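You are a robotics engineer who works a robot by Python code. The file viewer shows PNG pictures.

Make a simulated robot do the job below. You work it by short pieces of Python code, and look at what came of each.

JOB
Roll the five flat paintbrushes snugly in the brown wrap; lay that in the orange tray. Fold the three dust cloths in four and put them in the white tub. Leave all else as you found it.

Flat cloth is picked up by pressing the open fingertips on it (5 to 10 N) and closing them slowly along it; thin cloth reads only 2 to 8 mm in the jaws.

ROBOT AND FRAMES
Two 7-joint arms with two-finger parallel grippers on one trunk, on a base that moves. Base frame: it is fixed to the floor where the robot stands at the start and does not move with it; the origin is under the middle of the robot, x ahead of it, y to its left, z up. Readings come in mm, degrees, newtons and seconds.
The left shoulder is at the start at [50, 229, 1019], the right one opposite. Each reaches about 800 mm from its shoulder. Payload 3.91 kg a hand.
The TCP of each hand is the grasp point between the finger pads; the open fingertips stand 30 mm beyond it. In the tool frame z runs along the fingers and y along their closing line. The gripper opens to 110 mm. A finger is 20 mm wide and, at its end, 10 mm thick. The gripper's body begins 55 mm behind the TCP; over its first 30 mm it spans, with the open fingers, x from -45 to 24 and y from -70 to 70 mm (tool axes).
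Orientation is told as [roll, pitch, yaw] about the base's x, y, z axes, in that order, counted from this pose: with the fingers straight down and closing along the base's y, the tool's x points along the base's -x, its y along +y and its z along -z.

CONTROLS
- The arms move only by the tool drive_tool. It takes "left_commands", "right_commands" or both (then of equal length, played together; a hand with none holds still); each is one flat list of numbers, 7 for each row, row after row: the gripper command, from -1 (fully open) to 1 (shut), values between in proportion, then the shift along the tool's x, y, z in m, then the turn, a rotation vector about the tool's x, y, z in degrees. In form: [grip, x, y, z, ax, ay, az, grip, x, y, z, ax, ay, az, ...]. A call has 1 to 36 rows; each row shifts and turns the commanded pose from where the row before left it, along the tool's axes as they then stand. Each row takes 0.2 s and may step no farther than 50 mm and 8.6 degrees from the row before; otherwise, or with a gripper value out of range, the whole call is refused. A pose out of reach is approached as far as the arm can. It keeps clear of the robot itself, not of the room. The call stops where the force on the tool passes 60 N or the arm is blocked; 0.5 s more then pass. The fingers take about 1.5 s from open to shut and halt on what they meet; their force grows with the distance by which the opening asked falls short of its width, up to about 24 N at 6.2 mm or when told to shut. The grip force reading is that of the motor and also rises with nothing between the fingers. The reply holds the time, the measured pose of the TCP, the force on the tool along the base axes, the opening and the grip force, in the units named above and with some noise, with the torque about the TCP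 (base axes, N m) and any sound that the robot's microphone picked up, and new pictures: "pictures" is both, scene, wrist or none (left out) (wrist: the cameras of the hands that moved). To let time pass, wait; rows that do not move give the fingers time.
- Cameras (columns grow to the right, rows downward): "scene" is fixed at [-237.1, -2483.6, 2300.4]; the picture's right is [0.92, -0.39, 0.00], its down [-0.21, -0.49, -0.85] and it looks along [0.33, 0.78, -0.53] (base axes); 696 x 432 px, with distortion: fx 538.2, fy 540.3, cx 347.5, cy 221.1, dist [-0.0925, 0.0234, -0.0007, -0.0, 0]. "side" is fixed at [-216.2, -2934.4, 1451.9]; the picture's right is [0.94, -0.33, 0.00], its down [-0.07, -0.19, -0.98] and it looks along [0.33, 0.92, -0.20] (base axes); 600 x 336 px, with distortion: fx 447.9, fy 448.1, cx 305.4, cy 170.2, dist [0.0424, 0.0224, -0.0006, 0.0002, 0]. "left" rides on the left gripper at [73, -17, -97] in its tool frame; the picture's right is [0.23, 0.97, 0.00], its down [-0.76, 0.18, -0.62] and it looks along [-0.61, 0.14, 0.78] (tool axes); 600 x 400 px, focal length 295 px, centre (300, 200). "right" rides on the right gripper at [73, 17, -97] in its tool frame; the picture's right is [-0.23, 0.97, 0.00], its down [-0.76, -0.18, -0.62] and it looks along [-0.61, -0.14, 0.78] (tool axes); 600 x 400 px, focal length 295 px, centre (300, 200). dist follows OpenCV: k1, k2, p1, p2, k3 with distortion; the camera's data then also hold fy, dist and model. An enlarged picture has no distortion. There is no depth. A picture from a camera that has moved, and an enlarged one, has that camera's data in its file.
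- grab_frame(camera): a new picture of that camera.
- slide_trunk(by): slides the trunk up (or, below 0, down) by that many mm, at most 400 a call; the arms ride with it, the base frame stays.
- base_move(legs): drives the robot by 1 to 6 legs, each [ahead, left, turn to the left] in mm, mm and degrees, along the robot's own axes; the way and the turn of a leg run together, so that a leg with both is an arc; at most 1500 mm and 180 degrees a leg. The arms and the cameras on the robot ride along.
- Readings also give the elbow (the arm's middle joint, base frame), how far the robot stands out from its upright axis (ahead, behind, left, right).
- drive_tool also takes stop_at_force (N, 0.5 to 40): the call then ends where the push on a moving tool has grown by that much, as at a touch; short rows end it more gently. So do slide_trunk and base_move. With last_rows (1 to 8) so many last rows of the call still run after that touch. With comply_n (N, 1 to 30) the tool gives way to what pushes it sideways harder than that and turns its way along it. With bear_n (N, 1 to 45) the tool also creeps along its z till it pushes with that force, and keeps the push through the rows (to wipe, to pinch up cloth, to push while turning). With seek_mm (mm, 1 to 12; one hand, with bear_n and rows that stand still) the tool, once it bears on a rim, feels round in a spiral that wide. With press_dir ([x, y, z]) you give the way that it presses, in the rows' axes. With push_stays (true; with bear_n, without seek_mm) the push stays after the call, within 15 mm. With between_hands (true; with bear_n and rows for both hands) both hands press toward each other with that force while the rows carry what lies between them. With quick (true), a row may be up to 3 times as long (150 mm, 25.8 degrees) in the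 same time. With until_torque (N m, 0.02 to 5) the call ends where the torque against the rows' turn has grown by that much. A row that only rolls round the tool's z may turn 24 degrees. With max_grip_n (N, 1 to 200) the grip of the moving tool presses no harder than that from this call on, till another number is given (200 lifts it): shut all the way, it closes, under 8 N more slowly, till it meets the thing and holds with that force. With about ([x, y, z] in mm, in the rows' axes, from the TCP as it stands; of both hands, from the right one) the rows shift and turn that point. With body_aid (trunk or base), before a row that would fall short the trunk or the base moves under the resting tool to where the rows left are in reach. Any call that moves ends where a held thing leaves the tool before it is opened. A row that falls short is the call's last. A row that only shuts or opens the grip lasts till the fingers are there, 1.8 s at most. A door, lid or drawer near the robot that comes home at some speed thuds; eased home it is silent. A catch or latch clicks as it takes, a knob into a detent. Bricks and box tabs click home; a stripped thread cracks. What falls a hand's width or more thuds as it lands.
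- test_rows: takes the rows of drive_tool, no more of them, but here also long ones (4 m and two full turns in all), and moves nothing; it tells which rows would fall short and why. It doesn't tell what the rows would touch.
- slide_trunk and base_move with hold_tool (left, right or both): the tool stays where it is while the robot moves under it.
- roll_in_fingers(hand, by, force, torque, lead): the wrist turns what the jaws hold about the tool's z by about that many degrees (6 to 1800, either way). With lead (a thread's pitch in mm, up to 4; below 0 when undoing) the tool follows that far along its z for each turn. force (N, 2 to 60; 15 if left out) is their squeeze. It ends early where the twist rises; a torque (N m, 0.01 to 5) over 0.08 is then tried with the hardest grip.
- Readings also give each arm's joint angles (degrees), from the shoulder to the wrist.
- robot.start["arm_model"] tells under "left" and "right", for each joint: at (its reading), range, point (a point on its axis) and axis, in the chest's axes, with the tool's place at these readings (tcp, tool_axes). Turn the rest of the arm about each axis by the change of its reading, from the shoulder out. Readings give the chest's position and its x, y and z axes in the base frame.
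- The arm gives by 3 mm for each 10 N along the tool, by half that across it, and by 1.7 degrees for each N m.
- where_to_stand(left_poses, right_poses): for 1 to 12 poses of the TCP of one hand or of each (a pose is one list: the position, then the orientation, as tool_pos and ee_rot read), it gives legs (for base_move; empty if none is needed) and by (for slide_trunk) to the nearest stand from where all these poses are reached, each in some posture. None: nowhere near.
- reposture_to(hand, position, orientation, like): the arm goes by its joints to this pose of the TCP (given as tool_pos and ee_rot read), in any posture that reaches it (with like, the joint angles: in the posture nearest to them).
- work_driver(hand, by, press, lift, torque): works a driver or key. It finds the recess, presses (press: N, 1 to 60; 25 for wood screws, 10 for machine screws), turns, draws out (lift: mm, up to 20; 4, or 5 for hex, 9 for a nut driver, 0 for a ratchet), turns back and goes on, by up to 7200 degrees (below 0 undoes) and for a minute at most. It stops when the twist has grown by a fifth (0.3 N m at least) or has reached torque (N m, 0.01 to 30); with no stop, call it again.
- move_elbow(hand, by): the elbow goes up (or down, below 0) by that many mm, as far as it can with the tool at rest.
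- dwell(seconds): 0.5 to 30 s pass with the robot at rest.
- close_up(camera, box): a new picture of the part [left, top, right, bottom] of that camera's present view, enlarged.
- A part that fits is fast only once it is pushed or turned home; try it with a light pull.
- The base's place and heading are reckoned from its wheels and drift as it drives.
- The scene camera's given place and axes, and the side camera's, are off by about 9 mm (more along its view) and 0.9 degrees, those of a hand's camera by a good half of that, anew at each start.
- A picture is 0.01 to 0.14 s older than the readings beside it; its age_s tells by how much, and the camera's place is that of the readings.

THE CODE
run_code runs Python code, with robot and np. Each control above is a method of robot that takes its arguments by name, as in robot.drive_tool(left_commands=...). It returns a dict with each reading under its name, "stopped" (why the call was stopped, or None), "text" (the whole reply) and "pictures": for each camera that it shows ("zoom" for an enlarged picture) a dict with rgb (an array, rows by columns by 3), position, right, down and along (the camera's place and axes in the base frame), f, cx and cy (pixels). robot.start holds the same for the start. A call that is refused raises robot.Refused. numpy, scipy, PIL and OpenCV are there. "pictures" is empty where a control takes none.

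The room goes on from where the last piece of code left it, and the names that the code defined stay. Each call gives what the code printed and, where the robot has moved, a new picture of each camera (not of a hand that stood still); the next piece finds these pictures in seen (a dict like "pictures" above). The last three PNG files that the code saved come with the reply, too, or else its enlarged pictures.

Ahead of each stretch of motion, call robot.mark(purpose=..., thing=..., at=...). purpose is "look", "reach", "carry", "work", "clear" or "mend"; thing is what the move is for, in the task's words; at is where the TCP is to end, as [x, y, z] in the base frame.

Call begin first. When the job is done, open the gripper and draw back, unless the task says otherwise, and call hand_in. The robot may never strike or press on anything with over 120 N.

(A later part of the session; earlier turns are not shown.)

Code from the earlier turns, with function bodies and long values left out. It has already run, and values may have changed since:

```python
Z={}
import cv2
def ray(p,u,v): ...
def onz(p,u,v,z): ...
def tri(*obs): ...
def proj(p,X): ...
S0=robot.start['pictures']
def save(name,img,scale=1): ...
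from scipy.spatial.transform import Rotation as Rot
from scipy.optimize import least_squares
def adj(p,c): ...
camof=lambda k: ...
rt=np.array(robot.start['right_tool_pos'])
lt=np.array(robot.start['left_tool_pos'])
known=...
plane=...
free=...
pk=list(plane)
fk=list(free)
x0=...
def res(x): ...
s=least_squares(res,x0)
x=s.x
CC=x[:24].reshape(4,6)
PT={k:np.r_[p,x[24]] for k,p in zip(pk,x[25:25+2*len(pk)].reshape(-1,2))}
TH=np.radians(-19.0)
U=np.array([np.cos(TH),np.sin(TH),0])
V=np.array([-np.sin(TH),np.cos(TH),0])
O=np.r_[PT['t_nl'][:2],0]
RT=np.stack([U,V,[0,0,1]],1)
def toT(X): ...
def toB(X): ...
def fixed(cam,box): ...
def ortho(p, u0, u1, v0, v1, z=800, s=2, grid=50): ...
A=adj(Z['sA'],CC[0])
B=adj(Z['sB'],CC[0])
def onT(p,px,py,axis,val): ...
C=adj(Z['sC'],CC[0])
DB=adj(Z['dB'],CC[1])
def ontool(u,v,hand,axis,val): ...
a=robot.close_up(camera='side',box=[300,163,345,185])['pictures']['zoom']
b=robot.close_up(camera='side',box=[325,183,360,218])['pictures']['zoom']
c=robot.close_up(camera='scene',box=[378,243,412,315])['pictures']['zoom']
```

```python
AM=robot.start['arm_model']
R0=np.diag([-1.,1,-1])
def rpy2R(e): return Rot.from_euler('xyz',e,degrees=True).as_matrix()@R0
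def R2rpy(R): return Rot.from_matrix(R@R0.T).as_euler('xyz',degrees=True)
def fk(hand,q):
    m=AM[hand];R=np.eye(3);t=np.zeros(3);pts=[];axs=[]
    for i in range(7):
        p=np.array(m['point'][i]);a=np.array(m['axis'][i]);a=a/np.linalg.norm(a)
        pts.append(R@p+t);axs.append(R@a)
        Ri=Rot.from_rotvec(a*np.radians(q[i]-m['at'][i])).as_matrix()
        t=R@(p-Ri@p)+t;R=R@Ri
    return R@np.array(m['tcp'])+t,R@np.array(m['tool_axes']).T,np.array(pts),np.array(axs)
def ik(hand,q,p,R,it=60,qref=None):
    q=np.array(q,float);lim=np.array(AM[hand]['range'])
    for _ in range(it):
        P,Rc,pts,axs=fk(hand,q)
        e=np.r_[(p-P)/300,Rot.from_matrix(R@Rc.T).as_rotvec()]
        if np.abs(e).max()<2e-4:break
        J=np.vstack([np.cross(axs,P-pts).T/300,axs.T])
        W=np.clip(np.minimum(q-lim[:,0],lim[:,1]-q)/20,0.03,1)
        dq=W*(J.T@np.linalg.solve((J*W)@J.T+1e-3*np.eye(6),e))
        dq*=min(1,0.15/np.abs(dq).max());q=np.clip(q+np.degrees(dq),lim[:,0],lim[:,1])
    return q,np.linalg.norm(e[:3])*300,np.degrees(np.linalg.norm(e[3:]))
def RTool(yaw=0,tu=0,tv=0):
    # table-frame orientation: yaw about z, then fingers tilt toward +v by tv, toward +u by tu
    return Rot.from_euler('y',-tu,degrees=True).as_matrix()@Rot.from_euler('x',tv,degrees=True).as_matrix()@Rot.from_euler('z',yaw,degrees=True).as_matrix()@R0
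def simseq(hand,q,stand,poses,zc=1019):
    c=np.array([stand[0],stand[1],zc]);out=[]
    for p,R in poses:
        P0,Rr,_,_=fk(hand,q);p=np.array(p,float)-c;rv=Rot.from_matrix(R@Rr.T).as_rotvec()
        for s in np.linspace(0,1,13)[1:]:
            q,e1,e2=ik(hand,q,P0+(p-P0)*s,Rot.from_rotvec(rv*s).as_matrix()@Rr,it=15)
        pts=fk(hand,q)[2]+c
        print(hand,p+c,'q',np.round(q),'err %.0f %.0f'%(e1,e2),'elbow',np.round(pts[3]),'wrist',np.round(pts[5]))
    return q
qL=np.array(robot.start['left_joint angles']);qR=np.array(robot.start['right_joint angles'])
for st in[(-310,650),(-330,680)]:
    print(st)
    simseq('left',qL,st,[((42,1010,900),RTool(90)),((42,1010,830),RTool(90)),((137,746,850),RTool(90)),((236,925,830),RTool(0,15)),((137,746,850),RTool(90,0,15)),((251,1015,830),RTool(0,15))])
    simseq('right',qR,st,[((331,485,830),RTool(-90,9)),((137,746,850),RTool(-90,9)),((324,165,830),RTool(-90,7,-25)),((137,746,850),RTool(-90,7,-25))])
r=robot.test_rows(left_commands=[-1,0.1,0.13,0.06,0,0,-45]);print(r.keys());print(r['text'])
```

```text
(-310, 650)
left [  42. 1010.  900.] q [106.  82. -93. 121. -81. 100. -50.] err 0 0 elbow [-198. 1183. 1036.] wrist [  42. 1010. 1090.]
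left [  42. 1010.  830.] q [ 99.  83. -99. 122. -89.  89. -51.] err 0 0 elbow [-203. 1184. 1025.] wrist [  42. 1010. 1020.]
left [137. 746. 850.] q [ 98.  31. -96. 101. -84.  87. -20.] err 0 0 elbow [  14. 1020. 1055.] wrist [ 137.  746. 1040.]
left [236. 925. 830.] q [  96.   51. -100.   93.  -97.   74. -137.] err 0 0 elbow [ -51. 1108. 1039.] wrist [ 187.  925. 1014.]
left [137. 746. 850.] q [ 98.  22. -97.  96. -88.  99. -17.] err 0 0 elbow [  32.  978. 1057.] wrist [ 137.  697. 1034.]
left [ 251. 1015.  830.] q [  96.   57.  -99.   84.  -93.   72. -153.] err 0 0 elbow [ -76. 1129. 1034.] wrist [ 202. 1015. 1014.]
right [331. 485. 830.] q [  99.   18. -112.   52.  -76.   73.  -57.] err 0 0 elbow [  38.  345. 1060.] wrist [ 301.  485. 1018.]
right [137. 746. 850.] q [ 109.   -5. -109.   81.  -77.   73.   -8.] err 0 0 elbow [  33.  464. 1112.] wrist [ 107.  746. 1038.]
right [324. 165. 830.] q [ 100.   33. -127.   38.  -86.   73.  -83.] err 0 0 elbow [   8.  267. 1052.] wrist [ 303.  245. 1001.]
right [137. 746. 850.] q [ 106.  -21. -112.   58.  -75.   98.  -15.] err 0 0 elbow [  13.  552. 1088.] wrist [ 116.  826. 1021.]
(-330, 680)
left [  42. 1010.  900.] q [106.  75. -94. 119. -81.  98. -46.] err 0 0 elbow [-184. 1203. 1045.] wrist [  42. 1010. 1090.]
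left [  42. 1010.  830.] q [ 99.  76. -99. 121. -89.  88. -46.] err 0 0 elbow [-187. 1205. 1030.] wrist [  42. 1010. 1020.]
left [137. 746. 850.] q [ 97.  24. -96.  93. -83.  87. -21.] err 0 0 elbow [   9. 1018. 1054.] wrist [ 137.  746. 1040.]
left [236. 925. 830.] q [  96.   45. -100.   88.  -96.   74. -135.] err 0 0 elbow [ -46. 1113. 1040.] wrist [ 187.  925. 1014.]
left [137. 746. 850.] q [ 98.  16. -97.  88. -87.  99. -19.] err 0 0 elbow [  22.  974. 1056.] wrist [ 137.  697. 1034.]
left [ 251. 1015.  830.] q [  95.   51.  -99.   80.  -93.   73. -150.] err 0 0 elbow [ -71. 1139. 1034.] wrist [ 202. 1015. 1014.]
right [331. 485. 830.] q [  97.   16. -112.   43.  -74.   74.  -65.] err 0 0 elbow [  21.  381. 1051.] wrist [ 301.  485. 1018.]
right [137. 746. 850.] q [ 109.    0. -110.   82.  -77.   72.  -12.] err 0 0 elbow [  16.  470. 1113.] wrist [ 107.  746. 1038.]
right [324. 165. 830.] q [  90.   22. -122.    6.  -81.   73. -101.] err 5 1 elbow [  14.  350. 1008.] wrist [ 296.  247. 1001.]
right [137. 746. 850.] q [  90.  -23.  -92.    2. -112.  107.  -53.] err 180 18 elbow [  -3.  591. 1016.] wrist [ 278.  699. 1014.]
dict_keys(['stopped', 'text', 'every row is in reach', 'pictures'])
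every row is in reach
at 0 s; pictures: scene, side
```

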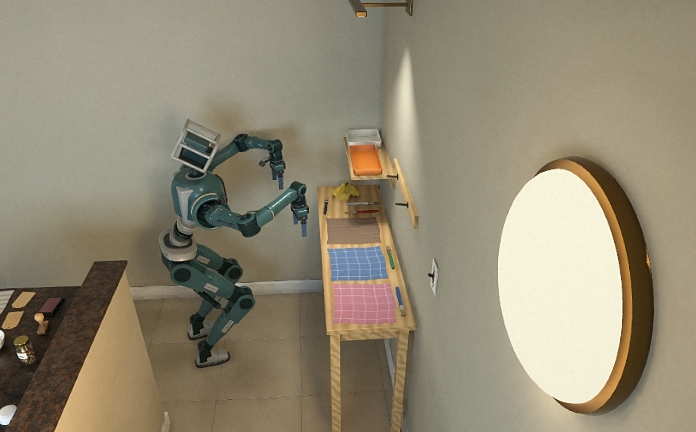

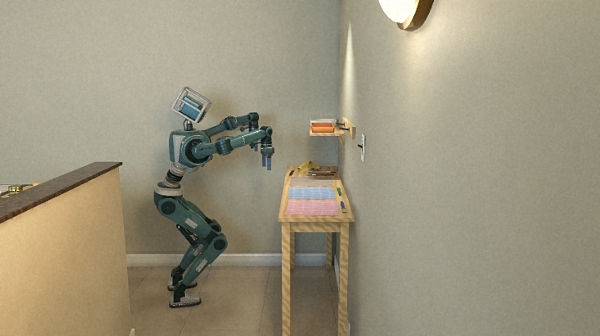

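```python
from scipy.spatial.transform import Slerp
ST=dict(robot.start)
FR={'O':O.copy(),'R':RT.copy()}      # told base frame <-> table frame
HO={'left':np.zeros(3),'right':np.zeros(3)}  # true - told, table axes
def rT(X): return (np.array(X,float)-FR['O'])@FR['R']
def rB(X): return FR['O']+np.array(X,float)@FR['R'].T
def upd(r):
    for k,v in r.items():
        if k not in('pictures','text'):ST[k]=v
    return r
def pose(h): return rT(ST[h+'_tool_pos'])+HO[h],FR['R'].T@rpy2R(ST[h+'_ee_rot'])
def g2c(g): return float(np.clip(1-2*g/110,-1,1))
GR={'left':110.,'right':110.}
def mark(purpose,thing,h=None,p=None):
    at=rB(np.array(p,float)-HO[h]) if p is not None else ST[h+'_tool_pos']
    robot.mark(purpose=purpose,thing=thing,at=[round(float(a),1) for a in at])
def plan(h,wps,n=None,smooth=1.5,w=7.5,start=None):
    # wps: (pos,R or None,gap or None,mm per row[,rows])
    p,R=start if start is not None else pose(h);P=[p];Rs=[R];G=[GR[h]];T=[0.]
    for wp in wps:
        p=np.array(wp[0],float) if wp[0] is not None else P[-1];R=wp[1] if wp[1] is not None else Rs[-1];g=wp[2] if wp[2] is not None else G[-1]
        a=np.degrees(Rot.from_matrix(R@Rs[-1].T).magnitude())
        dt=max(np.linalg.norm(p-P[-1])/wp[3],a/w,0.05,wp[4] if len(wp)>4 else 0)
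        P.append(p);Rs.append(R);G.append(g);T.append(T[-1]+dt)
    P=np.array(P);T=np.array(T);tot=T[-1]+smooth
    n0=int(np.ceil(tot-1e-6));n=max(n or 0,n0)
    sl=Slerp(T,Rot.from_matrix(Rs));out=[]
    for t in np.linspace(0,tot,n+1)[1:]:
        ts=np.clip(np.linspace(t-smooth,t,9),0,T[-1])
        out.append((np.array([np.interp(ts,T,P[:,i]).mean() for i in range(3)]),sl(ts).mean().as_matrix(),float(np.interp(min(t,T[-1]),T,G))))
    return out
def rows(h,seq,start=None):
    p,R=start if start is not None else pose(h);out=[]
    for p2,R2,g in seq:
        out+=[g2c(g)]+list(R.T@(p2-p)/1000)+list(Rot.from_matrix(R.T@R2).as_rotvec(degrees=True));p,R=p2,R2
    return [float(a) for a in out]
def show(r=None):
    for h in('left','right'):
        p,R=pose(h)
        print(h,p,'z',np.round(R[:,2],2).tolist(),'y',np.round(R[:,1],2).tolist(),'gap',ST[h+'_finger_gap'],'gf',ST[h+'_finger_force'],'F',np.array(ST[h+'_contact_force'])@FR['R'],'elbow',rT(ST[h+'_elbow']),'q',np.round(ST[h+'_joint angles']))
    print('t',ST['time_s'],'chest',rT(ST['chest position']),'stopped',ST.get('stopped'))
    if r is not None:
        for l in r['text'].split('\n'):
            if not l.startswith(('left_','right_','time_s','chest','trunk travel','robot x','stands out')):print('  >',l)
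def go(L=None,R=None,test=False,smooth=1.5,w=7.5,hold=0,quiet=False,**kw):
    W={h:x for h,x in(('left',L),('right',R)) if x is not None}
    n=max(len(plan(h,x,smooth=smooth,w=w)) for h,x in W.items())
    S={h:plan(h,x,n,smooth=smooth,w=w) for h,x in W.items()}
    for h in S:S[h]+=[S[h][-1]]*hold
    a={h+'_commands':rows(h,s) for h,s in S.items()}
    if test:
        print(n,'rows',robot.test_rows(**a)['text']);return S
    r=upd(robot.drive_tool(**a,**kw))
    for h in S:GR[h]=S[h][-1][2]
    if not quiet:show(r)
    return r
for st in[(-310,590)]:
    simseq('left',qL,st,[((42,1010,900),RTool(90)),((42,1010,830),RTool(90)),((147,746,850),RTool(90)),((236,925,830),RTool(0,10)),((147,746,850),RTool(90,0,10)),((251,1015,830),RTool(0,10))])
    simseq('right',qR,st,[((331,485,830),RTool(-90,9)),((127,746,850),RTool(-90,9)),((324,170,830),RTool(-90,7,-5)),((127,756,850),RTool(-90,7,-5))])
bx,by,bh=ST['robot x, y, heading']
def leg_to(u,v,head=0):
    bx,by,bh=ST['robot x, y, heading'];t=rB([u,v,0])[:2]-[bx,by]
    hd=np.degrees(np.arctan2(FR['R'][1,0],FR['R'][0,0]))+head;th=np.radians(hd-bh);a=np.radians(bh)+th/2
    k=np.sinc(th/2/np.pi)
    return [float((t[0]*np.cos(a)+t[1]*np.sin(a))/k),float((-t[0]*np.sin(a)+t[1]*np.cos(a))/k),float(np.degrees(th))]
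leg=leg_to(-310,595);print(leg)
mark('reach','paintbrushes','left',(138,614,996))
r=upd(robot.base_move(legs=[leg]));show(r);print(ST['robot x, y, heading'],ST['stands out'])
```

```text
left [  42. 1010.  900.] q [106.  87. -93. 114. -84. 102. -63.] err 0 0 elbow [-227. 1128. 1027.] wrist [  42. 1010. 1090.]
left [  42. 1010.  830.] q [ 99.  89. -99. 116. -90.  90. -63.] err 0 0 elbow [-234. 1129. 1020.] wrist [  42. 1010. 1020.]
left [147. 746. 850.] q [ 98.  40. -97. 102. -84.  87. -28.] err 0 0 elbow [ -11. 1002. 1053.] wrist [ 147.  746. 1040.]
left [236. 925. 830.] q [  95.   55.  -98.   86.  -92.   78. -149.] err 0 0 elbow [ -65. 1060. 1034.] wrist [ 203.  925. 1017.]
left [147. 746. 850.] q [ 98.  34. -97. 101. -88.  95. -25.] err 0 0 elbow [   5.  977. 1055.] wrist [ 147.  713. 1037.]
left [ 251. 1015.  830.] q [  95.   58.  -98.   72.  -89.   77. -165.] err 0 0 elbow [ -77. 1070. 1031.] wrist [ 218. 1015. 1017.]
right [331. 485. 830.] q [  98.    9. -112.   47.  -75.   74.  -54.] err 0 0 elbow [  47.  330. 1057.] wrist [ 301.  485. 1018.]
right [127. 746. 850.] q [ 107.  -15. -108.   69.  -75.   75.   -9.] err 0 0 elbow [  22.  462. 1100.] wrist [  97.  746. 1038.]
right [324. 170. 830.] q [  99.   35. -117.   40.  -73.   75.  -87.] err 0 0 elbow [   2.  198. 1052.] wrist [ 301.  187. 1018.]
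right [127. 756. 850.] q [ 106.  -21. -108.   59.  -72.   81.  -13.] err 0 0 elbow [  12.  491. 1092.] wrist [ 104.  773. 1038.]
[287.21909786185233, -260.6084942236865, -18.9]
left [136.3 637.2 996.6] z [0.0, 0.0, -1.0] y [-0.02, 1.0, 0.0] gap 110.0 gf 0.1 F [ 0.2 -0.2 -0.2] elbow [  20.8  906.3 1118.1] q [ 109.   15.  -84.   84.  -73.  102. -108.]
right [123.7 230.9 946.6] z [-0.0, -0.0, -1.0] y [-0.01, 1.0, -0.0] gap 110.0 gf 0.0 F [ 0.4 -0.1  0.1] elbow [-142.5  102.4 1082. ] q [ 122.   69. -108.   99.  -77.  100. -151.]
t 3.0 chest [-312.4  611.1 1019.3] stopped None
[239.2, -287.0, -18.2] [490.0, 300.0, 350.0, 580.0]
at 3 s; pictures: scene, right, left, side
```

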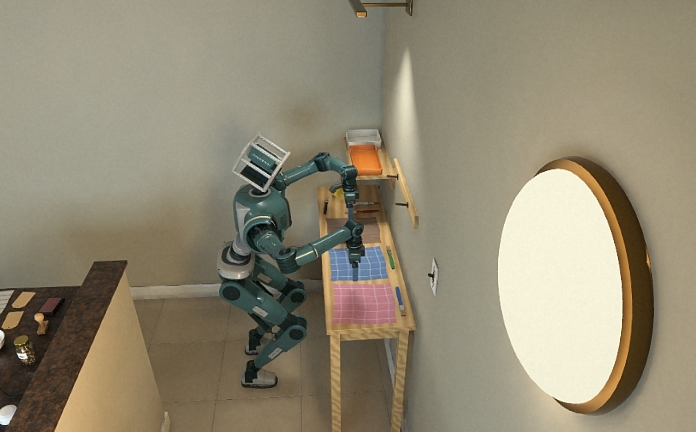

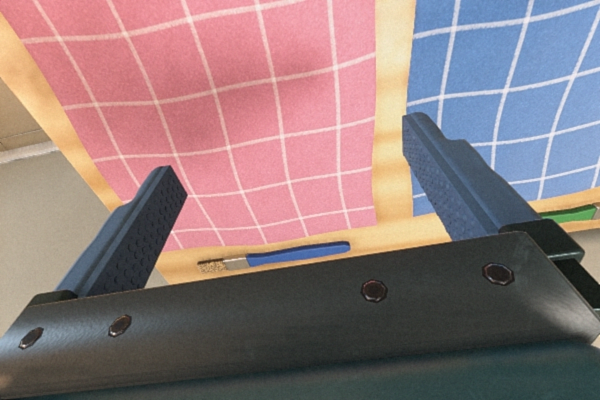

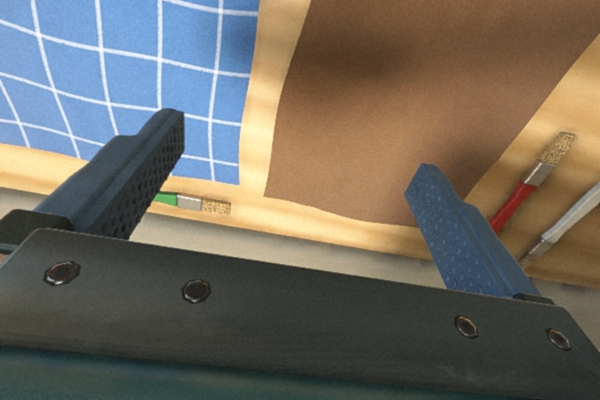

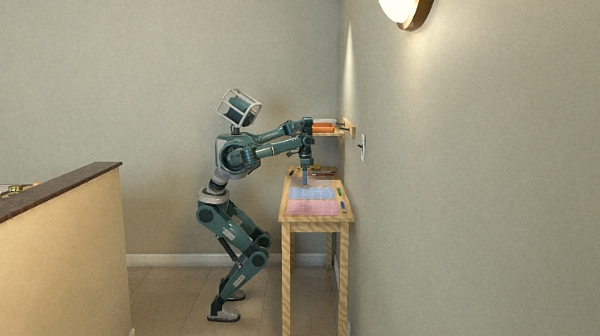

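```python
V1={h:seen[h] for h in('left','right')};P1={h:(np.array(ST[h+'_tool_pos']),rpy2R(ST[h+'_ee_rot'])) for h in('left','right')}
def crop(rgb,box,s):
    l,t,r_,b=box;im=cv2.resize(np.ascontiguousarray(rgb[t:b,l:r_]),None,fx=s,fy=s,interpolation=cv2.INTER_CUBIC)
    for x in range((l//10+1)*10,r_,10):
        X=int((x-l+0.5)*s);cv2.line(im,(X,0),(X,6),(255,255,0),1);cv2.putText(im,str(x),(X-12,18),0,0.35,(255,255,0),1)
    for y in range((t//10+1)*10,b,10):
        Y=int((y-t+0.5)*s);cv2.line(im,(0,Y),(6,Y),(255,255,0),1);cv2.putText(im,str(y),(8,Y+4),0,0.35,(255,255,0),1)
    return im
a=np.hstack([crop(V1['right']['rgb'],(140,150,200,210),8),crop(V1['right']['rgb'],(385,100,445,160),8)])
b=np.hstack([crop(V1['left']['rgb'],(140,100,200,160),8),crop(V1['left']['rgb'],(390,150,450,210),8)])
save('a.png',np.vstack([a,b]))
for h in V1:
    print(h,proj(V1[h],[P1[h][0]+P1[h][1]@np.array(t) for t in[(10,-55,30),(-10,-55,30),(10,55,30),(-10,55,30)]]).tolist())
    print(P1[h][1].T@(V1[h]['position']-P1[h][0]),[np.round(P1[h][1].T@V1[h][k],4).tolist() for k in('right','down','along')])
save('b.png',V1['right']['rgb'],2);save('c.png',V1['left']['rgb'],2)
```

```text
left [[188.11311559686249, 111.9869713847303], [188.2156939502575, 150.6542160307383], [414.75711904171106, 160.96758408171942], [397.53676473740177, 192.15667913628187]]
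[ 71.4 -17.7 -97.2] [[0.228, 0.9736, 0.0031], [-0.7609, 0.1802, -0.6234], [-0.6076, 0.1398, 0.7819]]
right [[187.80706146243614, 162.15383015226533], [204.61593078848713, 192.9256652654184], [412.09559017343923, 114.56991145340832], [411.9608241160704, 152.66756791951792]]
[ 72.9  18.  -98. ] [[-0.2275, 0.9738, 0.0019], [-0.7614, -0.1766, -0.6238], [-0.6071, -0.1433, 0.7815]]
at 3 s; pictures: a.png, b.png, c.png
```

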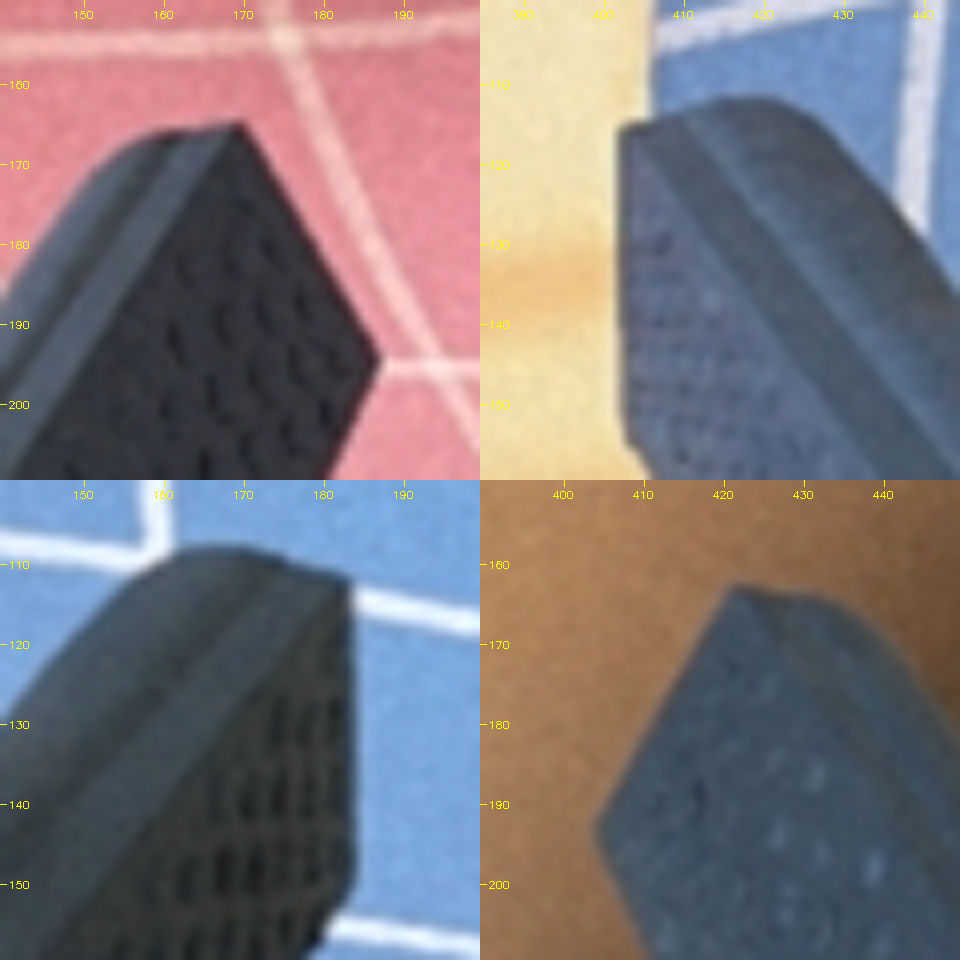

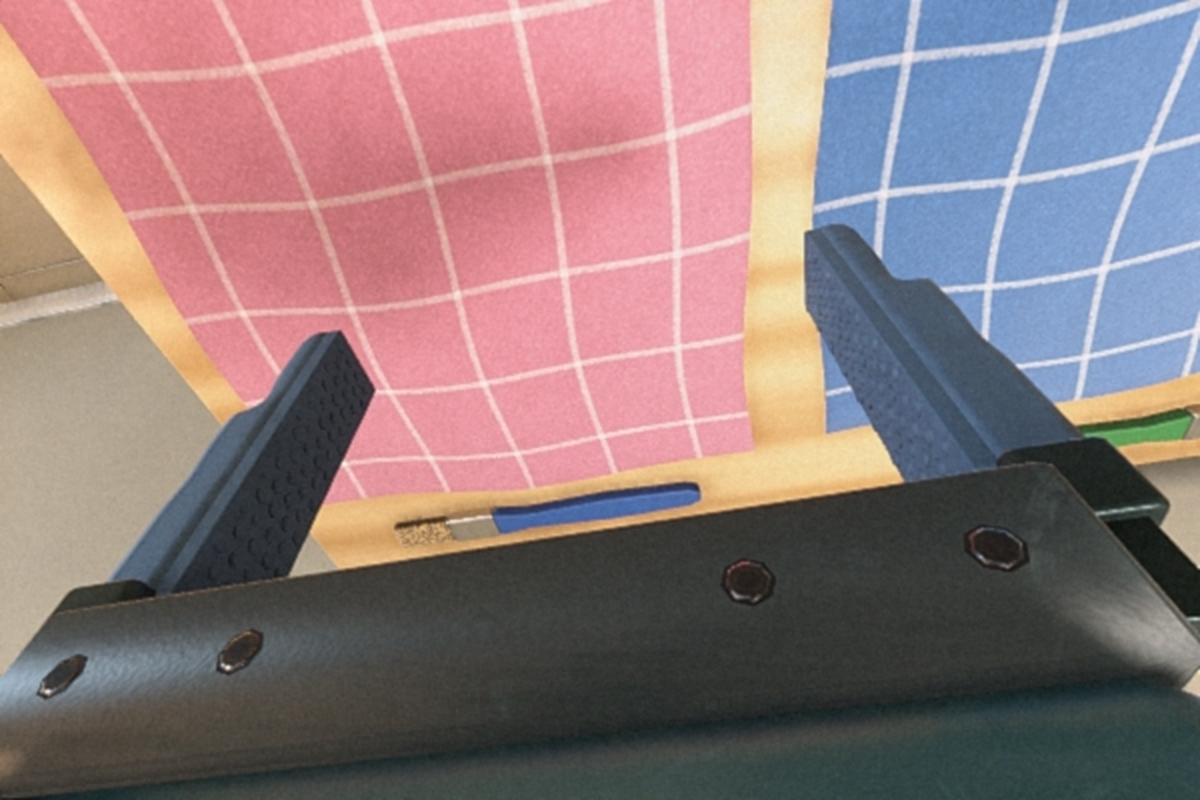

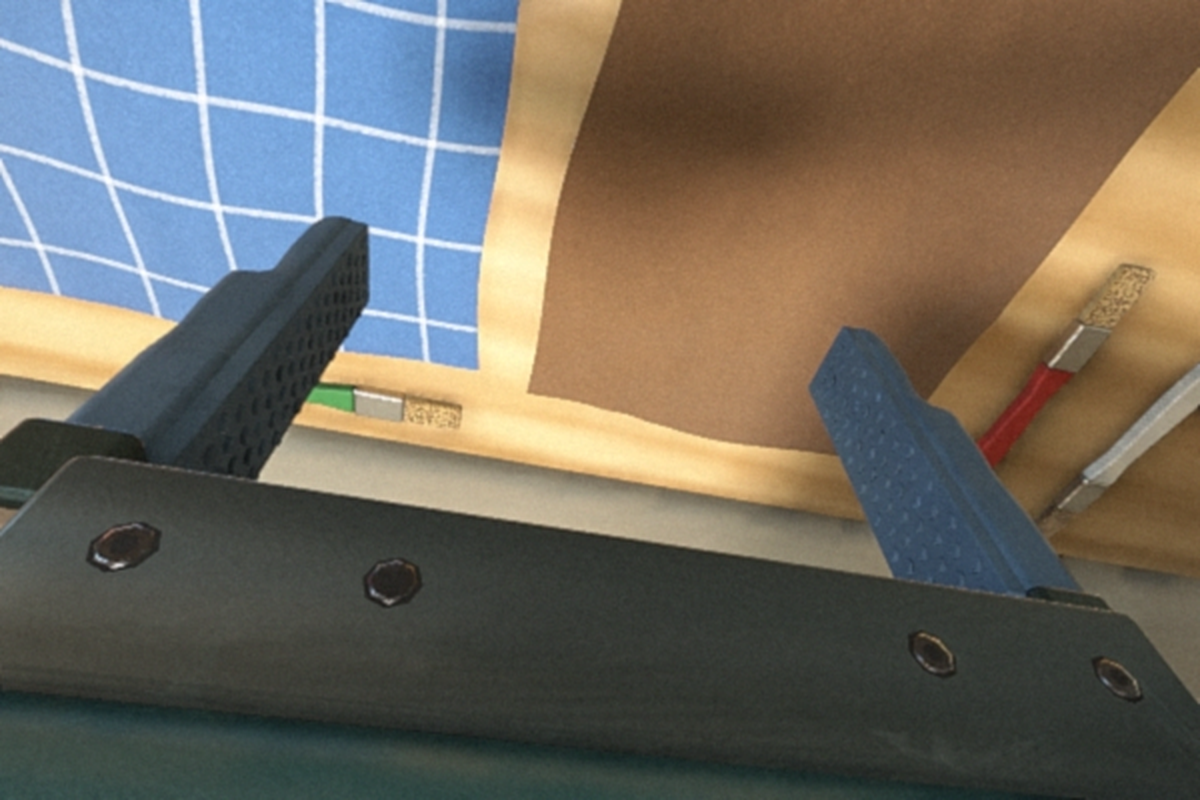

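```python
def camT_fixed(p):
    q=dict(p);q['position']=toT(p['position'])
    for k in('right','down','along'):q[k]=np.array(p[k])@RT
    return q
def fixed(cam,box):
    p=robot.close_up(camera=cam,box=box)['pictures']['zoom']
    return camT_fixed(adj(p,CC[0 if cam=='scene' else 1]))
def ortho(p,u0,u1,v0,v1,z=800,s=2,grid=50):
    us=np.arange(u1,u0,-1/s);vs=np.arange(v1,v0,-1/s)
    VV,UU=np.meshgrid(vs,us);X=np.stack([UU.ravel(),VV.ravel(),np.full(UU.size,z)],1)
    q=proj(p,X).astype(np.float32);q[(X-p['position'])@p['along']<5]=-10;q=q.reshape(UU.shape+(2,))
    im=cv2.remap(np.ascontiguousarray(p['rgb']),q[...,0]-0.0,q[...,1]-0.0,cv2.INTER_CUBIC)
    if grid:
        ov=im.copy()
        for u in range(int(np.ceil(u0/grid)*grid),int(u1)+1,grid):
            y=int(round((u1-u)*s));cv2.line(ov,(0,y),(im.shape[1],y),(0,255,255),1)
        for v in range(int(np.ceil(v0/grid)*grid),int(v1)+1,grid):
            xx=int(round((v1-v)*s));cv2.line(ov,(xx,0),(xx,im.shape[0]),(0,255,255),1)
        im=cv2.addWeighted(ov,0.3,im,0.7,0)
        for u in range(int(np.ceil(u0/grid)*grid),int(u1)+1,grid):
            cv2.putText(im,str(u),(2,int((u1-u)*s)-2),0,0.4,(255,255,255),1)
        for v in range(int(np.ceil(v0/grid)*grid),int(v1)+1,grid):
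            cv2.putText(im,str(v),(int((v1-v)*s)+2,12),0,0.4,(255,255,255),1)
    return im
AT=camT_fixed(A);BT=camT_fixed(B)
def nomcam(h):
    s=1 if h=='left' else -1
    al=np.array([-0.6073,0.1415*s,0.7817]);ri=np.array([0.2278*s,0.9737,0.0]);al/=np.linalg.norm(al);ri-=al*(ri@al);ri/=np.linalg.norm(ri)
    return np.array([72.6,-17.3*s,-97.4]),np.stack([ri,np.cross(al,ri),al],1)
HC={'left':np.zeros(6),'right':np.zeros(6)}
def handcam(h,pic,pR=None,c=None):
    p,R=pR if pR is not None else pose(h);c=HC[h] if c is None else c
    t,M=nomcam(h);M=R@Rot.from_rotvec(np.radians(c[:3])).as_matrix()@M
    return dict(position=p+R@(t+c[3:]),right=M[:,0],down=M[:,1],along=M[:,2],f=pic['f'],cx=pic['cx'],cy=pic['cy'],rgb=pic['rgb'])
TIP={'right':[(170,165),(187,194.5),(402,116),(402.5,153)],'left':[(183.5,112),(184,149.5),(421,162.5),(404,193)]}
def gray(im): 
    g=im.astype(np.float32)[...,1];return cv2.GaussianBlur(g,(0,0),1.5)-cv2.GaussianBlur(g,(0,0),10)
REF=ortho(BT,-20,390,-20,640,grid=0);GREF=gray(REF)
gridpts=[(u,v) for u in(70,118,168,219,270) for v in(57,107,157,205,255,350,400,450,500,550)]
# refine crossings in the reference
k=np.zeros((41,41),np.float32);k[18:23,:]=1;k[:,18:23]=1;k-=k.mean();resp=cv2.filter2D(GREF,-1,k)
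GP=[]
for u,v in gridpts:
    y,x=int((390-u)*2),int((640-v)*2);w=resp[y-26:y+27,x-30:x+31];j,i=np.unravel_index(w.argmax(),w.shape);GP.append((390-(y-26+j)/2,640-(x-30+i)/2))
GP=np.array(GP)
def match(cam,rad=24,thr=0.75):
    g=gray(ortho(cam,-20,390,-20,640,grid=0));out=[]
    for u,v in GP:
        y,x=int(round((390-u)*2)),int(round((640-v)*2));t=GREF[y-22:y+23,x-22:x+23];w=g[y-22-rad:y+23+rad,x-22-rad:x+23+rad]
        m=cv2.matchTemplate(w,t,cv2.TM_CCOEFF_NORMED);j,i=np.unravel_index(m.argmax(),m.shape)
        if m.max()>thr and 0<i<2*rad and 0<j<2*rad:
            du,dv=-(j-rad)/2,-(i-rad)/2;out.append((u,v,*proj(cam,[u+du,v+dv,800])[0],du,dv))
    return np.array(out)
PP1={h:pose(h) for h in V1}
M1={h:match(handcam(h,V1[h])) for h in V1}
for h in M1:print(h,M1[h])
save('a.png',ortho(handcam('right',V1['right']),-20,390,-20,640));save('b.png',ortho(handcam('left',V1['left']),-20,390,400,1060))
```

```text
left [[165.5 345.  -53.4  22.3  11.5 -10.5]
 [171.  397.   38.3  34.1  -3.5  11. ]
 [166.  549.5 215.5  71.3  -5.5  11.5]]
right [[ 59.5  66.5  58.8  38.3  -6.   -2.5]
 [ 67.5 116.5 125.6  33.7  -6.   -2.5]
 [ 66.  351.  454.9 -71.2 -11.5  -8. ]
 [ 70.5 400.5 563.  -72.9  -2.5   6.5]
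 [108.5  62.   95.2 103.7  -6.   -3. ]
 [117.5 113.  155.8 101.   -6.   -3. ]
 [119.5 162.5 213.8  90.   -6.   -1.5]
 [121.5 213.  273.5  78.8  -6.   -2. ]
 [123.  261.5 334.7  66.6  -6.   -1.5]
 [115.5 349.5 452.9  28.8  -5.5  -2.5]
 [121.  400.5 525.8  19.9  -5.5  -3.5]
 [158.   54.  121.  156.3  -5.5  -3.5]
 [167.5 104.5 175.3 154.2  -6.   -2.5]
 [171.  155.  227.7 147.   -6.   -2. ]
 [171.  206.5 281.5 136.   -6.   -2. ]
 [173.  257.5 337.9 126.6  -6.   -2. ]
 [165.5 345.  441.3  97.   -6.   -2.5]
 [171.  397.  505.6  89.6  -6.5  -4. ]
 [171.  447.  572.8  75.8  -6.5  -4.5]
 [167.5 498.  657.8  72.3   8.5   8.5]
 [222.  151.  241.8 191.3  -5.5  -2.5]
 [221.  201.  288.4 181.6  -6.   -2.5]
 [222.5 251.  338.3 173.4  -6.5  -2. ]
 [220.5 396.  493.9 142.8  -7.   -3.5]
 [222.  446.  552.2 133.2  -7.5  -4.5]
 [266.  103.5 214.6 228.6  -5.5  -3.5]
 [273.  153.  258.1 226.1  -5.5  -3. ]
 [271.5 202.5 300.6 217.8  -6.   -2.5]
 [271.5 251.5 344.5 210.3  -6.5  -2.5]
 [273.  451.5 541.8 178.   -8.   -5.5]]
at 3 s; pictures: a.png, b.png
```

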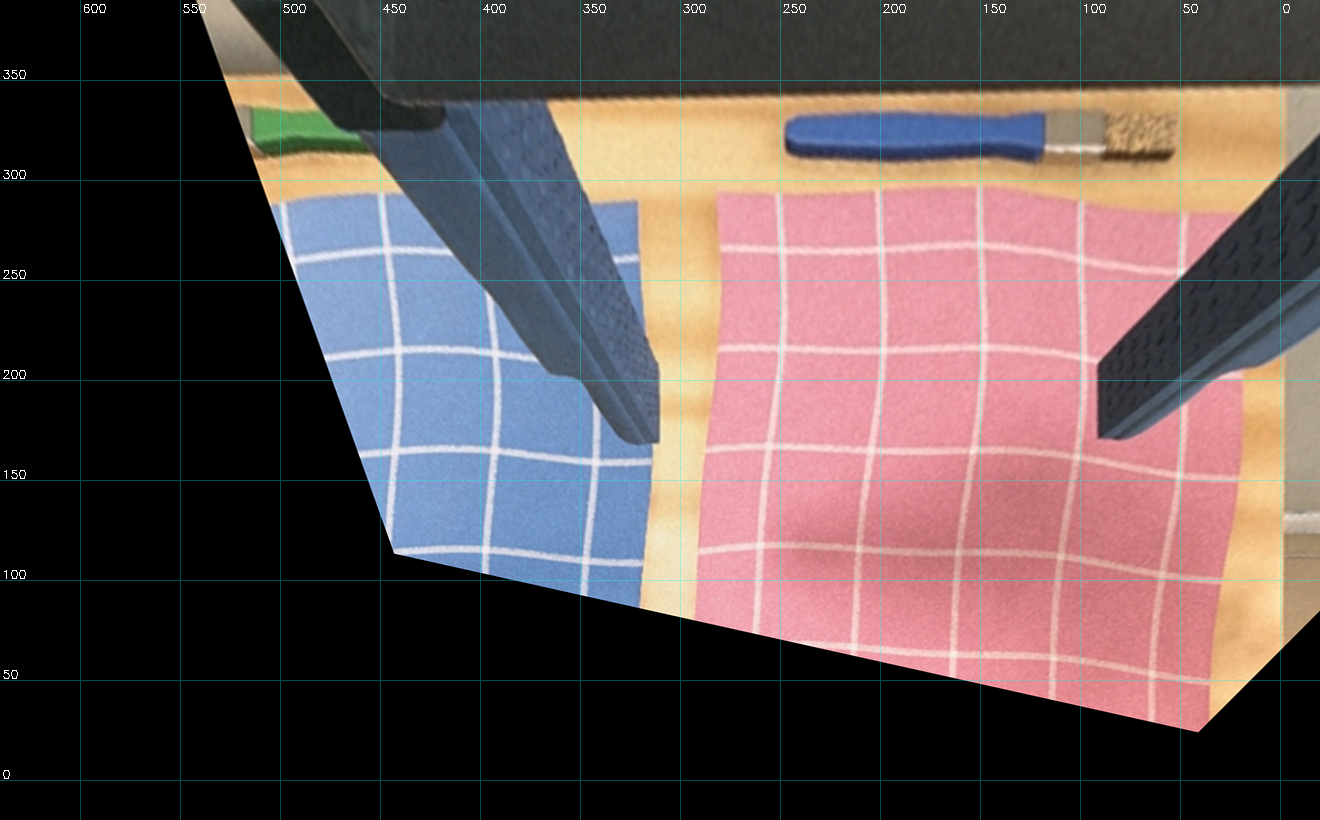

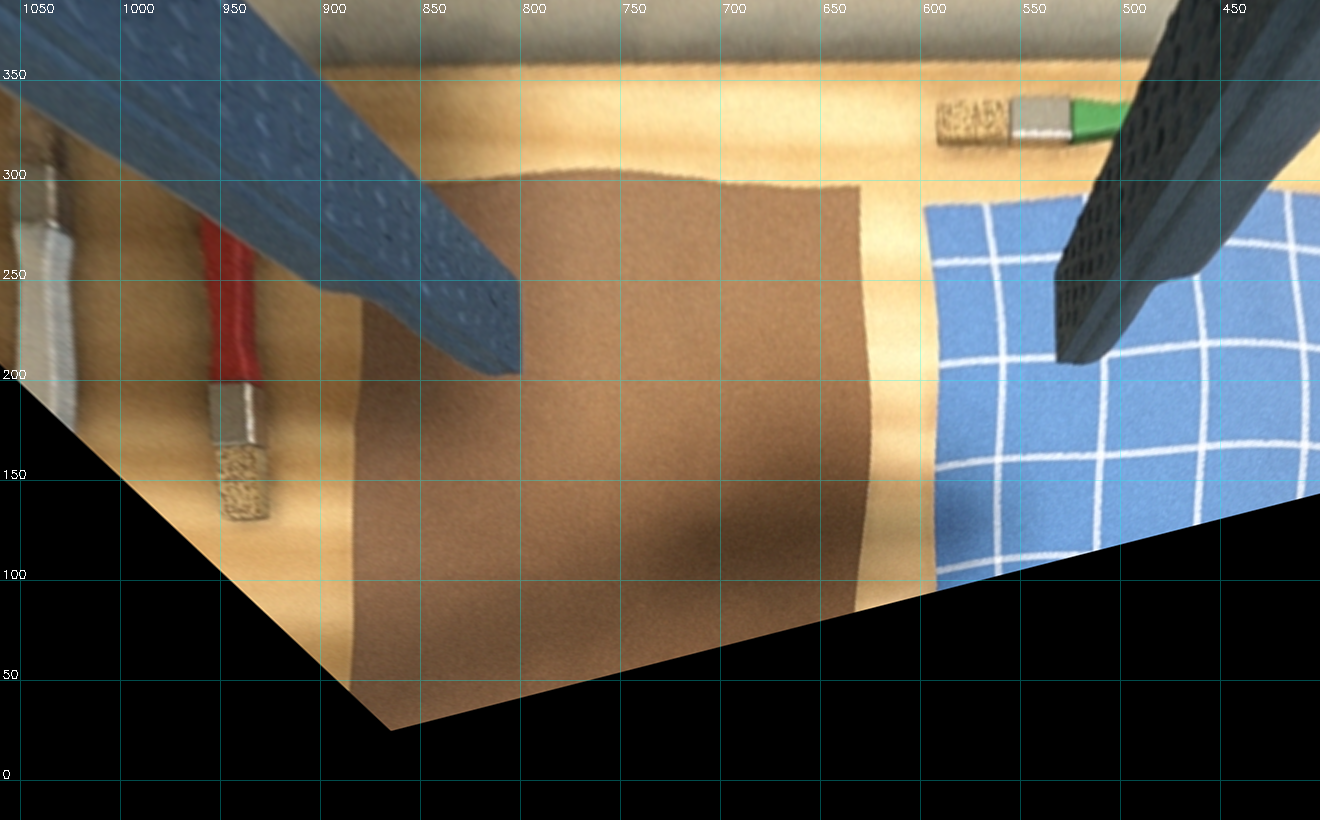

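```python
def told(h): return toT(ST[h+'_tool_pos']),RT.T@rpy2R(ST[h+'_ee_rot'])
def goodm(M):
    d=M[:,4:6]-np.median(M[:,4:6],0);return M[(np.abs(d).max(1)<4)&(M[:,2]>5)&(M[:,2]<595)&(M[:,3]>5)]
mL=goodm(match(handcam('left',V1['left'],c=np.array([0,0,0,-4,-11,0])),thr=0.7));mR=goodm(M1['right']);print(len(mL),len(mR))
OBS=[('right',told('right'),np.c_[mR[:,:2],np.full(len(mR),800.)],mR[:,2:4],1),
('left',told('left'),np.r_[np.c_[mL[:,:2],np.full(len(mL),800.)],[[302,617.5,800],[291,586.5,800],[141,925-4,806]]],np.r_[mL[:,2:4],[[264,196],[239,184.5],[567,132.5]]],1),
('right',(toT(rt),RT.T@rpy2R(robot.start['right_ee_rot'])),np.array([PT['p_fl'],PT['b_nl'],PT['b_fl'],PT['w_nl']]),np.array([(8.5,190.5),(27.5,190),(284,205),(320.5,209.5)]),0),
('left',(toT(lt),RT.T@rpy2R(robot.start['left_ee_rot'])),np.array([PT['t_fl'],PT['blk']]),np.array([(376,277),(168,216)]),0)]
PIV=np.array([-310,600,0.])
def calib(OBS):
    n=len(OBS)
    def un(x): return {'left':x[:6],'right':x[6:12]},x[12:15],{'left':x[15:18],'right':x[18:21]},x[21:24],x[24:].reshape(n,6)
    def res(x):
        hc,dr,ho,gv,vn=un(x)
        r=[x[[0,1,2,6,7,8]]/0.4,x[[3,4,5,9,10,11]]/3.5,dr/[8,8,0.7],x[15:21]/2.5,gv/[1.5,0.7,1.5],vn[:,:3].ravel()/1.5,vn[:,3:].ravel()/0.2]
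        for h in TIP:
            cam=handcam(h,V1[h],(np.zeros(3),np.eye(3)),hc[h]);g=55+gv[0];w=10+gv[1];z=30+gv[2]
            r.append((proj(cam,[(w,-g,z),(-w,-g,z),(w,g,z),(-w,g,z)])-TIP[h]).ravel()/0.7)
        for (h,(p,R),X,px,d),e in zip(OBS,vn):
            if d:
                Rz=Rot.from_euler('z',dr[2],degrees=True).as_matrix();p=PIV+Rz@(p-PIV)+np.r_[dr[:2],0];R=Rz@R
            cam=handcam(h,V1[h],(p+ho[h]+e[:3],Rot.from_rotvec(np.radians(e[3:])).as_matrix()@R),hc[h])
            r.append((proj(cam,X)-px).ravel()/1.3)
        return np.concatenate(r)
    s=least_squares(res,np.zeros(24+6*n),loss='soft_l1',f_scale=2)
    o=un(s.x);sd=np.sqrt(np.diag(np.linalg.inv(s.jac.T@s.jac)))
    print('cost',s.cost,len(s.fun));print('HC',{h:np.round(v,2).tolist() for h,v in o[0].items()},'drift',np.round(o[1],2).tolist(),'ho',o[2],'gv',o[3]);print(o[4]);print('sd',sd[:24])
    return o,s
o,s=calib(OBS);print(s.fun[48:64])
```

```text
10 27
cost 2231.1552251649405 156
HC {'left': [1.18, 0.5, 1.03, -2.42, 3.04, 0.03], 'right': [0.57, -0.18, 0.33, -0.65, 9.25, 0.78]} drift [5.05, -7.08, 0.25] ho {'left': array([ 0.6, -3. ,  3. ]), 'right': array([-1.9, -1. ,  2.1])} gv [ 2.3 -0.4  0. ]
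[[ -0.2   0.2  -1.1   0.8   0.    0.1]
 [  0.4  -0.4  -0.6   0.8   0.1  -0.1]
 [ -0.4  -0.6   2.1 -30.9  -0.4  -4.2]
 [ -0.2  -0.5   1.7 -62.5  -0.4 -14.1]]
sd [0.4 0.4 0.2 1.3 1.4 1.7 0.4 0.3 0.2 1.2 1.2 1.6 2.5 2.9 0.2 2.1 2.4 2.  2.3 2.2 1.9 0.8 0.2 1.4]
[-0.2  0.6  0.8  0.4 -0.3 -0.4  0.2 -0.5 -0.5  0.9  0.4  1.  -0.  -1.1  0.6 -0.8]
at 3 s; pictures: none, as the robot has not moved
```

```python
OBS[2]=OBS[2][:2]+(toT(OBS[2][2]),)+OBS[2][3:];OBS[3]=OBS[3][:2]+(toT(OBS[3][2]),)+OBS[3][3:]
o,s=calib(OBS)
def apply(o):
    hc,dr,ho,gv,vn=o
    for h in hc:HC[h]=hc[h].copy();HO[h]=ho[h].copy()
    Rz=Rot.from_euler('z',dr[2],degrees=True).as_matrix()
    FR['R']=RT@Rz.T
    t=PIV-Rz@PIV+np.r_[dr[:2],0]
    FR['O']=O-FR['R']@t
apply(o);show()
save('a.png',ortho(handcam('right',V1['right']),200,390,0,560,z=807,s=2.4));save('b.png',ortho(handcam('left',V1['left']),100,390,480,1060,z=807,s=2.4))
save('c.png',np.vstack([ortho(AT,0,390,880,1150,z=807.5,s=2.4,grid=25)]))
```

```text
cost 15.503175885899395 156
HC {'left': [-0.08, 0.14, 0.22, -2.2, -1.22, 0.9], 'right': [-0.55, -0.05, -0.5, -0.57, 5.21, -0.52]} drift [5.11, -4.07, -0.37] ho {'left': array([-0.2, -3.5,  1.5]), 'right': array([ 1.6,  0.5, -0.2])} gv [ 2.1 -0.4 -0.5]
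[[ 0.4 -0.1  0.3  0.1 -0.   0. ]
 [-0.3 -0.1  0.5  0.1  0.1 -0.1]
 [ 0.1  0.3 -0.4  0.   0.   0. ]
 [ 0.2 -1.   0.1  0.1 -0.  -0.2]]
sd [0.2 0.3 0.2 1.2 0.8 1.5 0.2 0.3 0.2 1.1 0.7 1.5 1.9 2.3 0.2 1.8 1.9 1.8 1.6 1.4 1.6 0.8 0.2 1.4]
left [141.4 626.7 998.1] z [0.0, 0.0, -1.0] y [-0.01, 1.0, 0.0] gap 110.0 gf 0.1 F [ 0.2 -0.2 -0.2] elbow [  27.9  900.2 1118.1] q [ 109.   15.  -84.   84.  -73.  102. -108.]
right [128.1 224.6 946.4] z [-0.0, -0.0, -1.0] y [-0.0, 1.0, -0.0] gap 110.0 gf 0.0 F [ 0.4 -0.1  0.1] elbow [-140.6   97.2 1082. ] q [ 122.   69. -108.   99.  -77.  100. -151.]
t 3.0 chest [-307.2  607.  1019.3] stopped None
at 3 s; pictures: a.png, b.png, c.png
```

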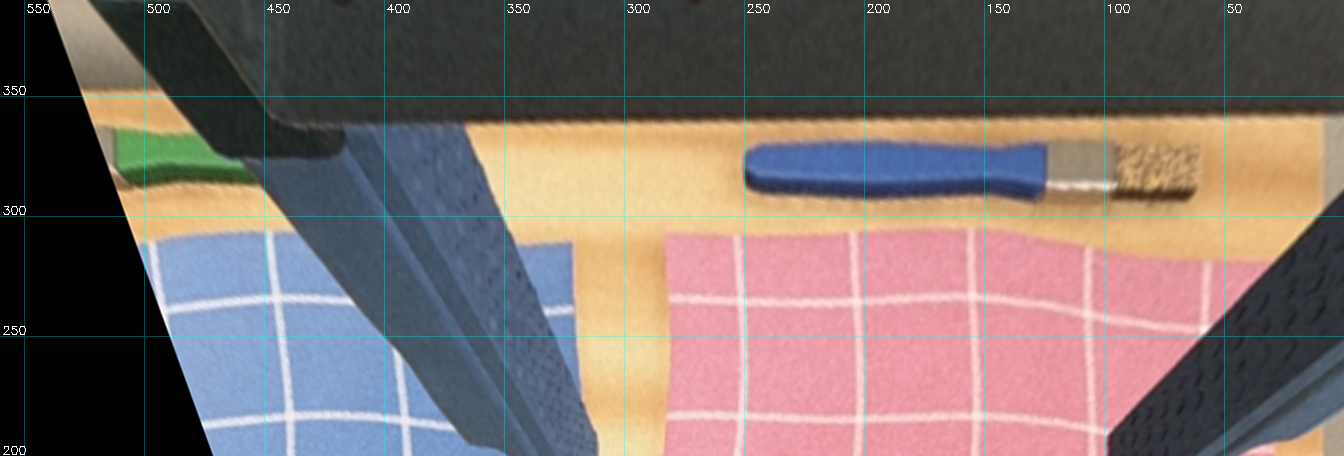

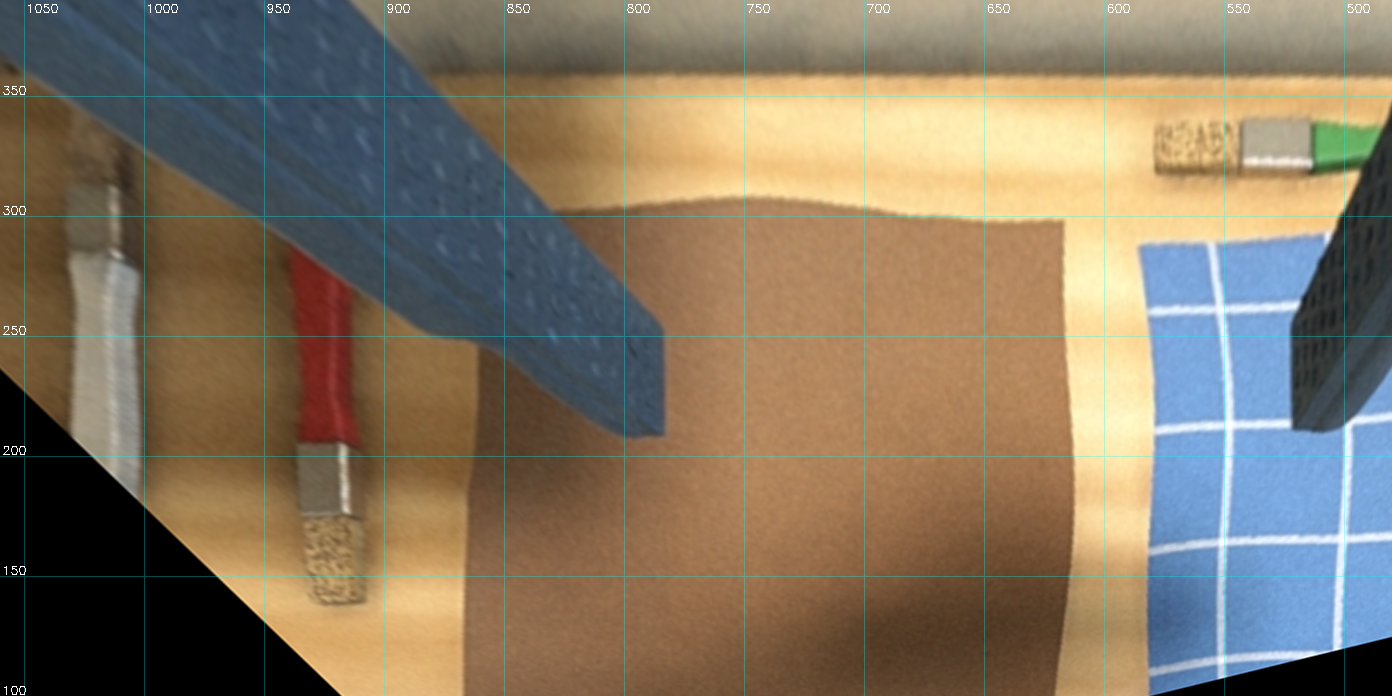

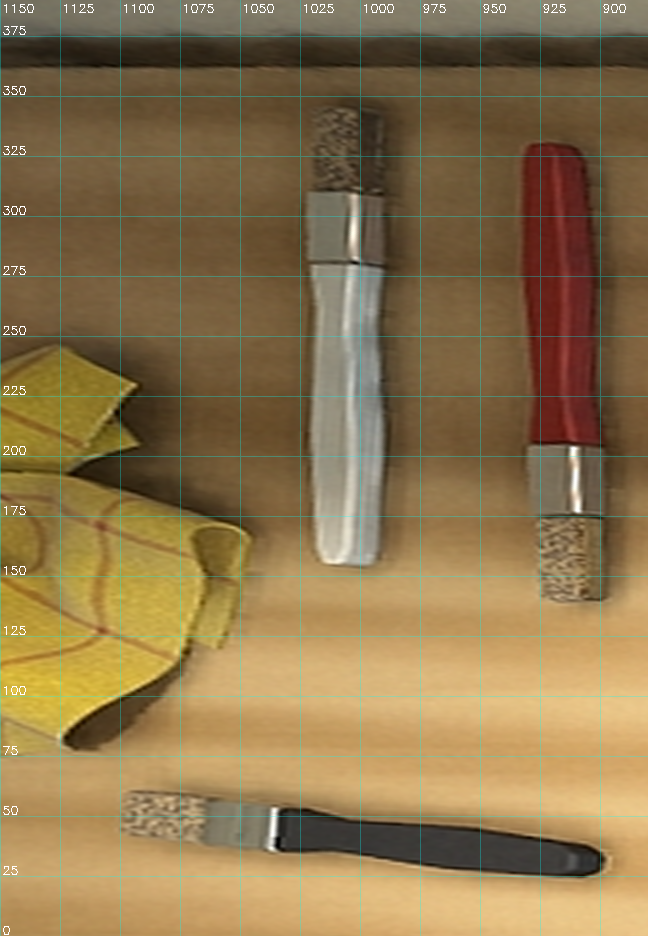

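```python
def tip(p,R): return np.array(p,float)-30*R[:,2]
def tipof(h):
    p,R=pose(h);return p+30*R[:,2]
RLb=RTool(84);RRg=RTool(-90,10)
L=[((65,710,950),RTool(30),70,40),(tip((41,1005,840),RLb),RLb,38,40)]
Rr=[(tip((318,484,840),RRg),RRg,32,30)]
go(L,Rr,test=True)
mark('reach','black and green paintbrushes','left',L[-1][0])
r=go(L,Rr)
print(ST['stands out'])
def hc_(h): return handcam(h,robot.grab_frame(camera=h)['pictures'][h])
cl,cr=hc_('left'),hc_('right')
save('a.png',np.hstack([ortho(cl,0,100,900,1120,z=807.5,s=3,grid=10),ortho(cr,280,380,380,600,z=807.5,s=3,grid=10)]))
a=fixed('side',[290,140,360,205]);b=fixed('scene',[340,190,420,265])
save('b.png',a['rgb']);save('c.png',b['rgb'])
```

```text
14 rows every row is in reach
left [  40.  1005.1  869.7] z [-0.0, -0.0, -1.0] y [-0.99, 0.11, 0.0] gap 39.1 gf 0.0 F [ 0.1 -0.2  0.1] elbow [-225.8 1144.9 1024. ] q [ 99.  87. -91. 118. -86.  96. -65.]
right [313.1 484.1 870. ] z [0.17, -0.0, -0.99] y [0.99, -0.0, 0.17] gap 31.6 gf 0.2 F [ 0.6  0.  -0.3] elbow [  38.7  304.3 1086. ] q [ 104.   18. -110.   61.  -77.   76.  -48.]
t 6.3 chest [-307.   606.9 1019. ] stopped None
  > left joints allow a turn about the tool's z of: [100.0, -230.0]
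  > right joints allow a turn about the tool's z of: [230.0, -120.0]
[660.0, 300.0, 600.0, 380.0]
at 6 s; pictures: scene, right, left, side, a.png, b.png, c.png
```

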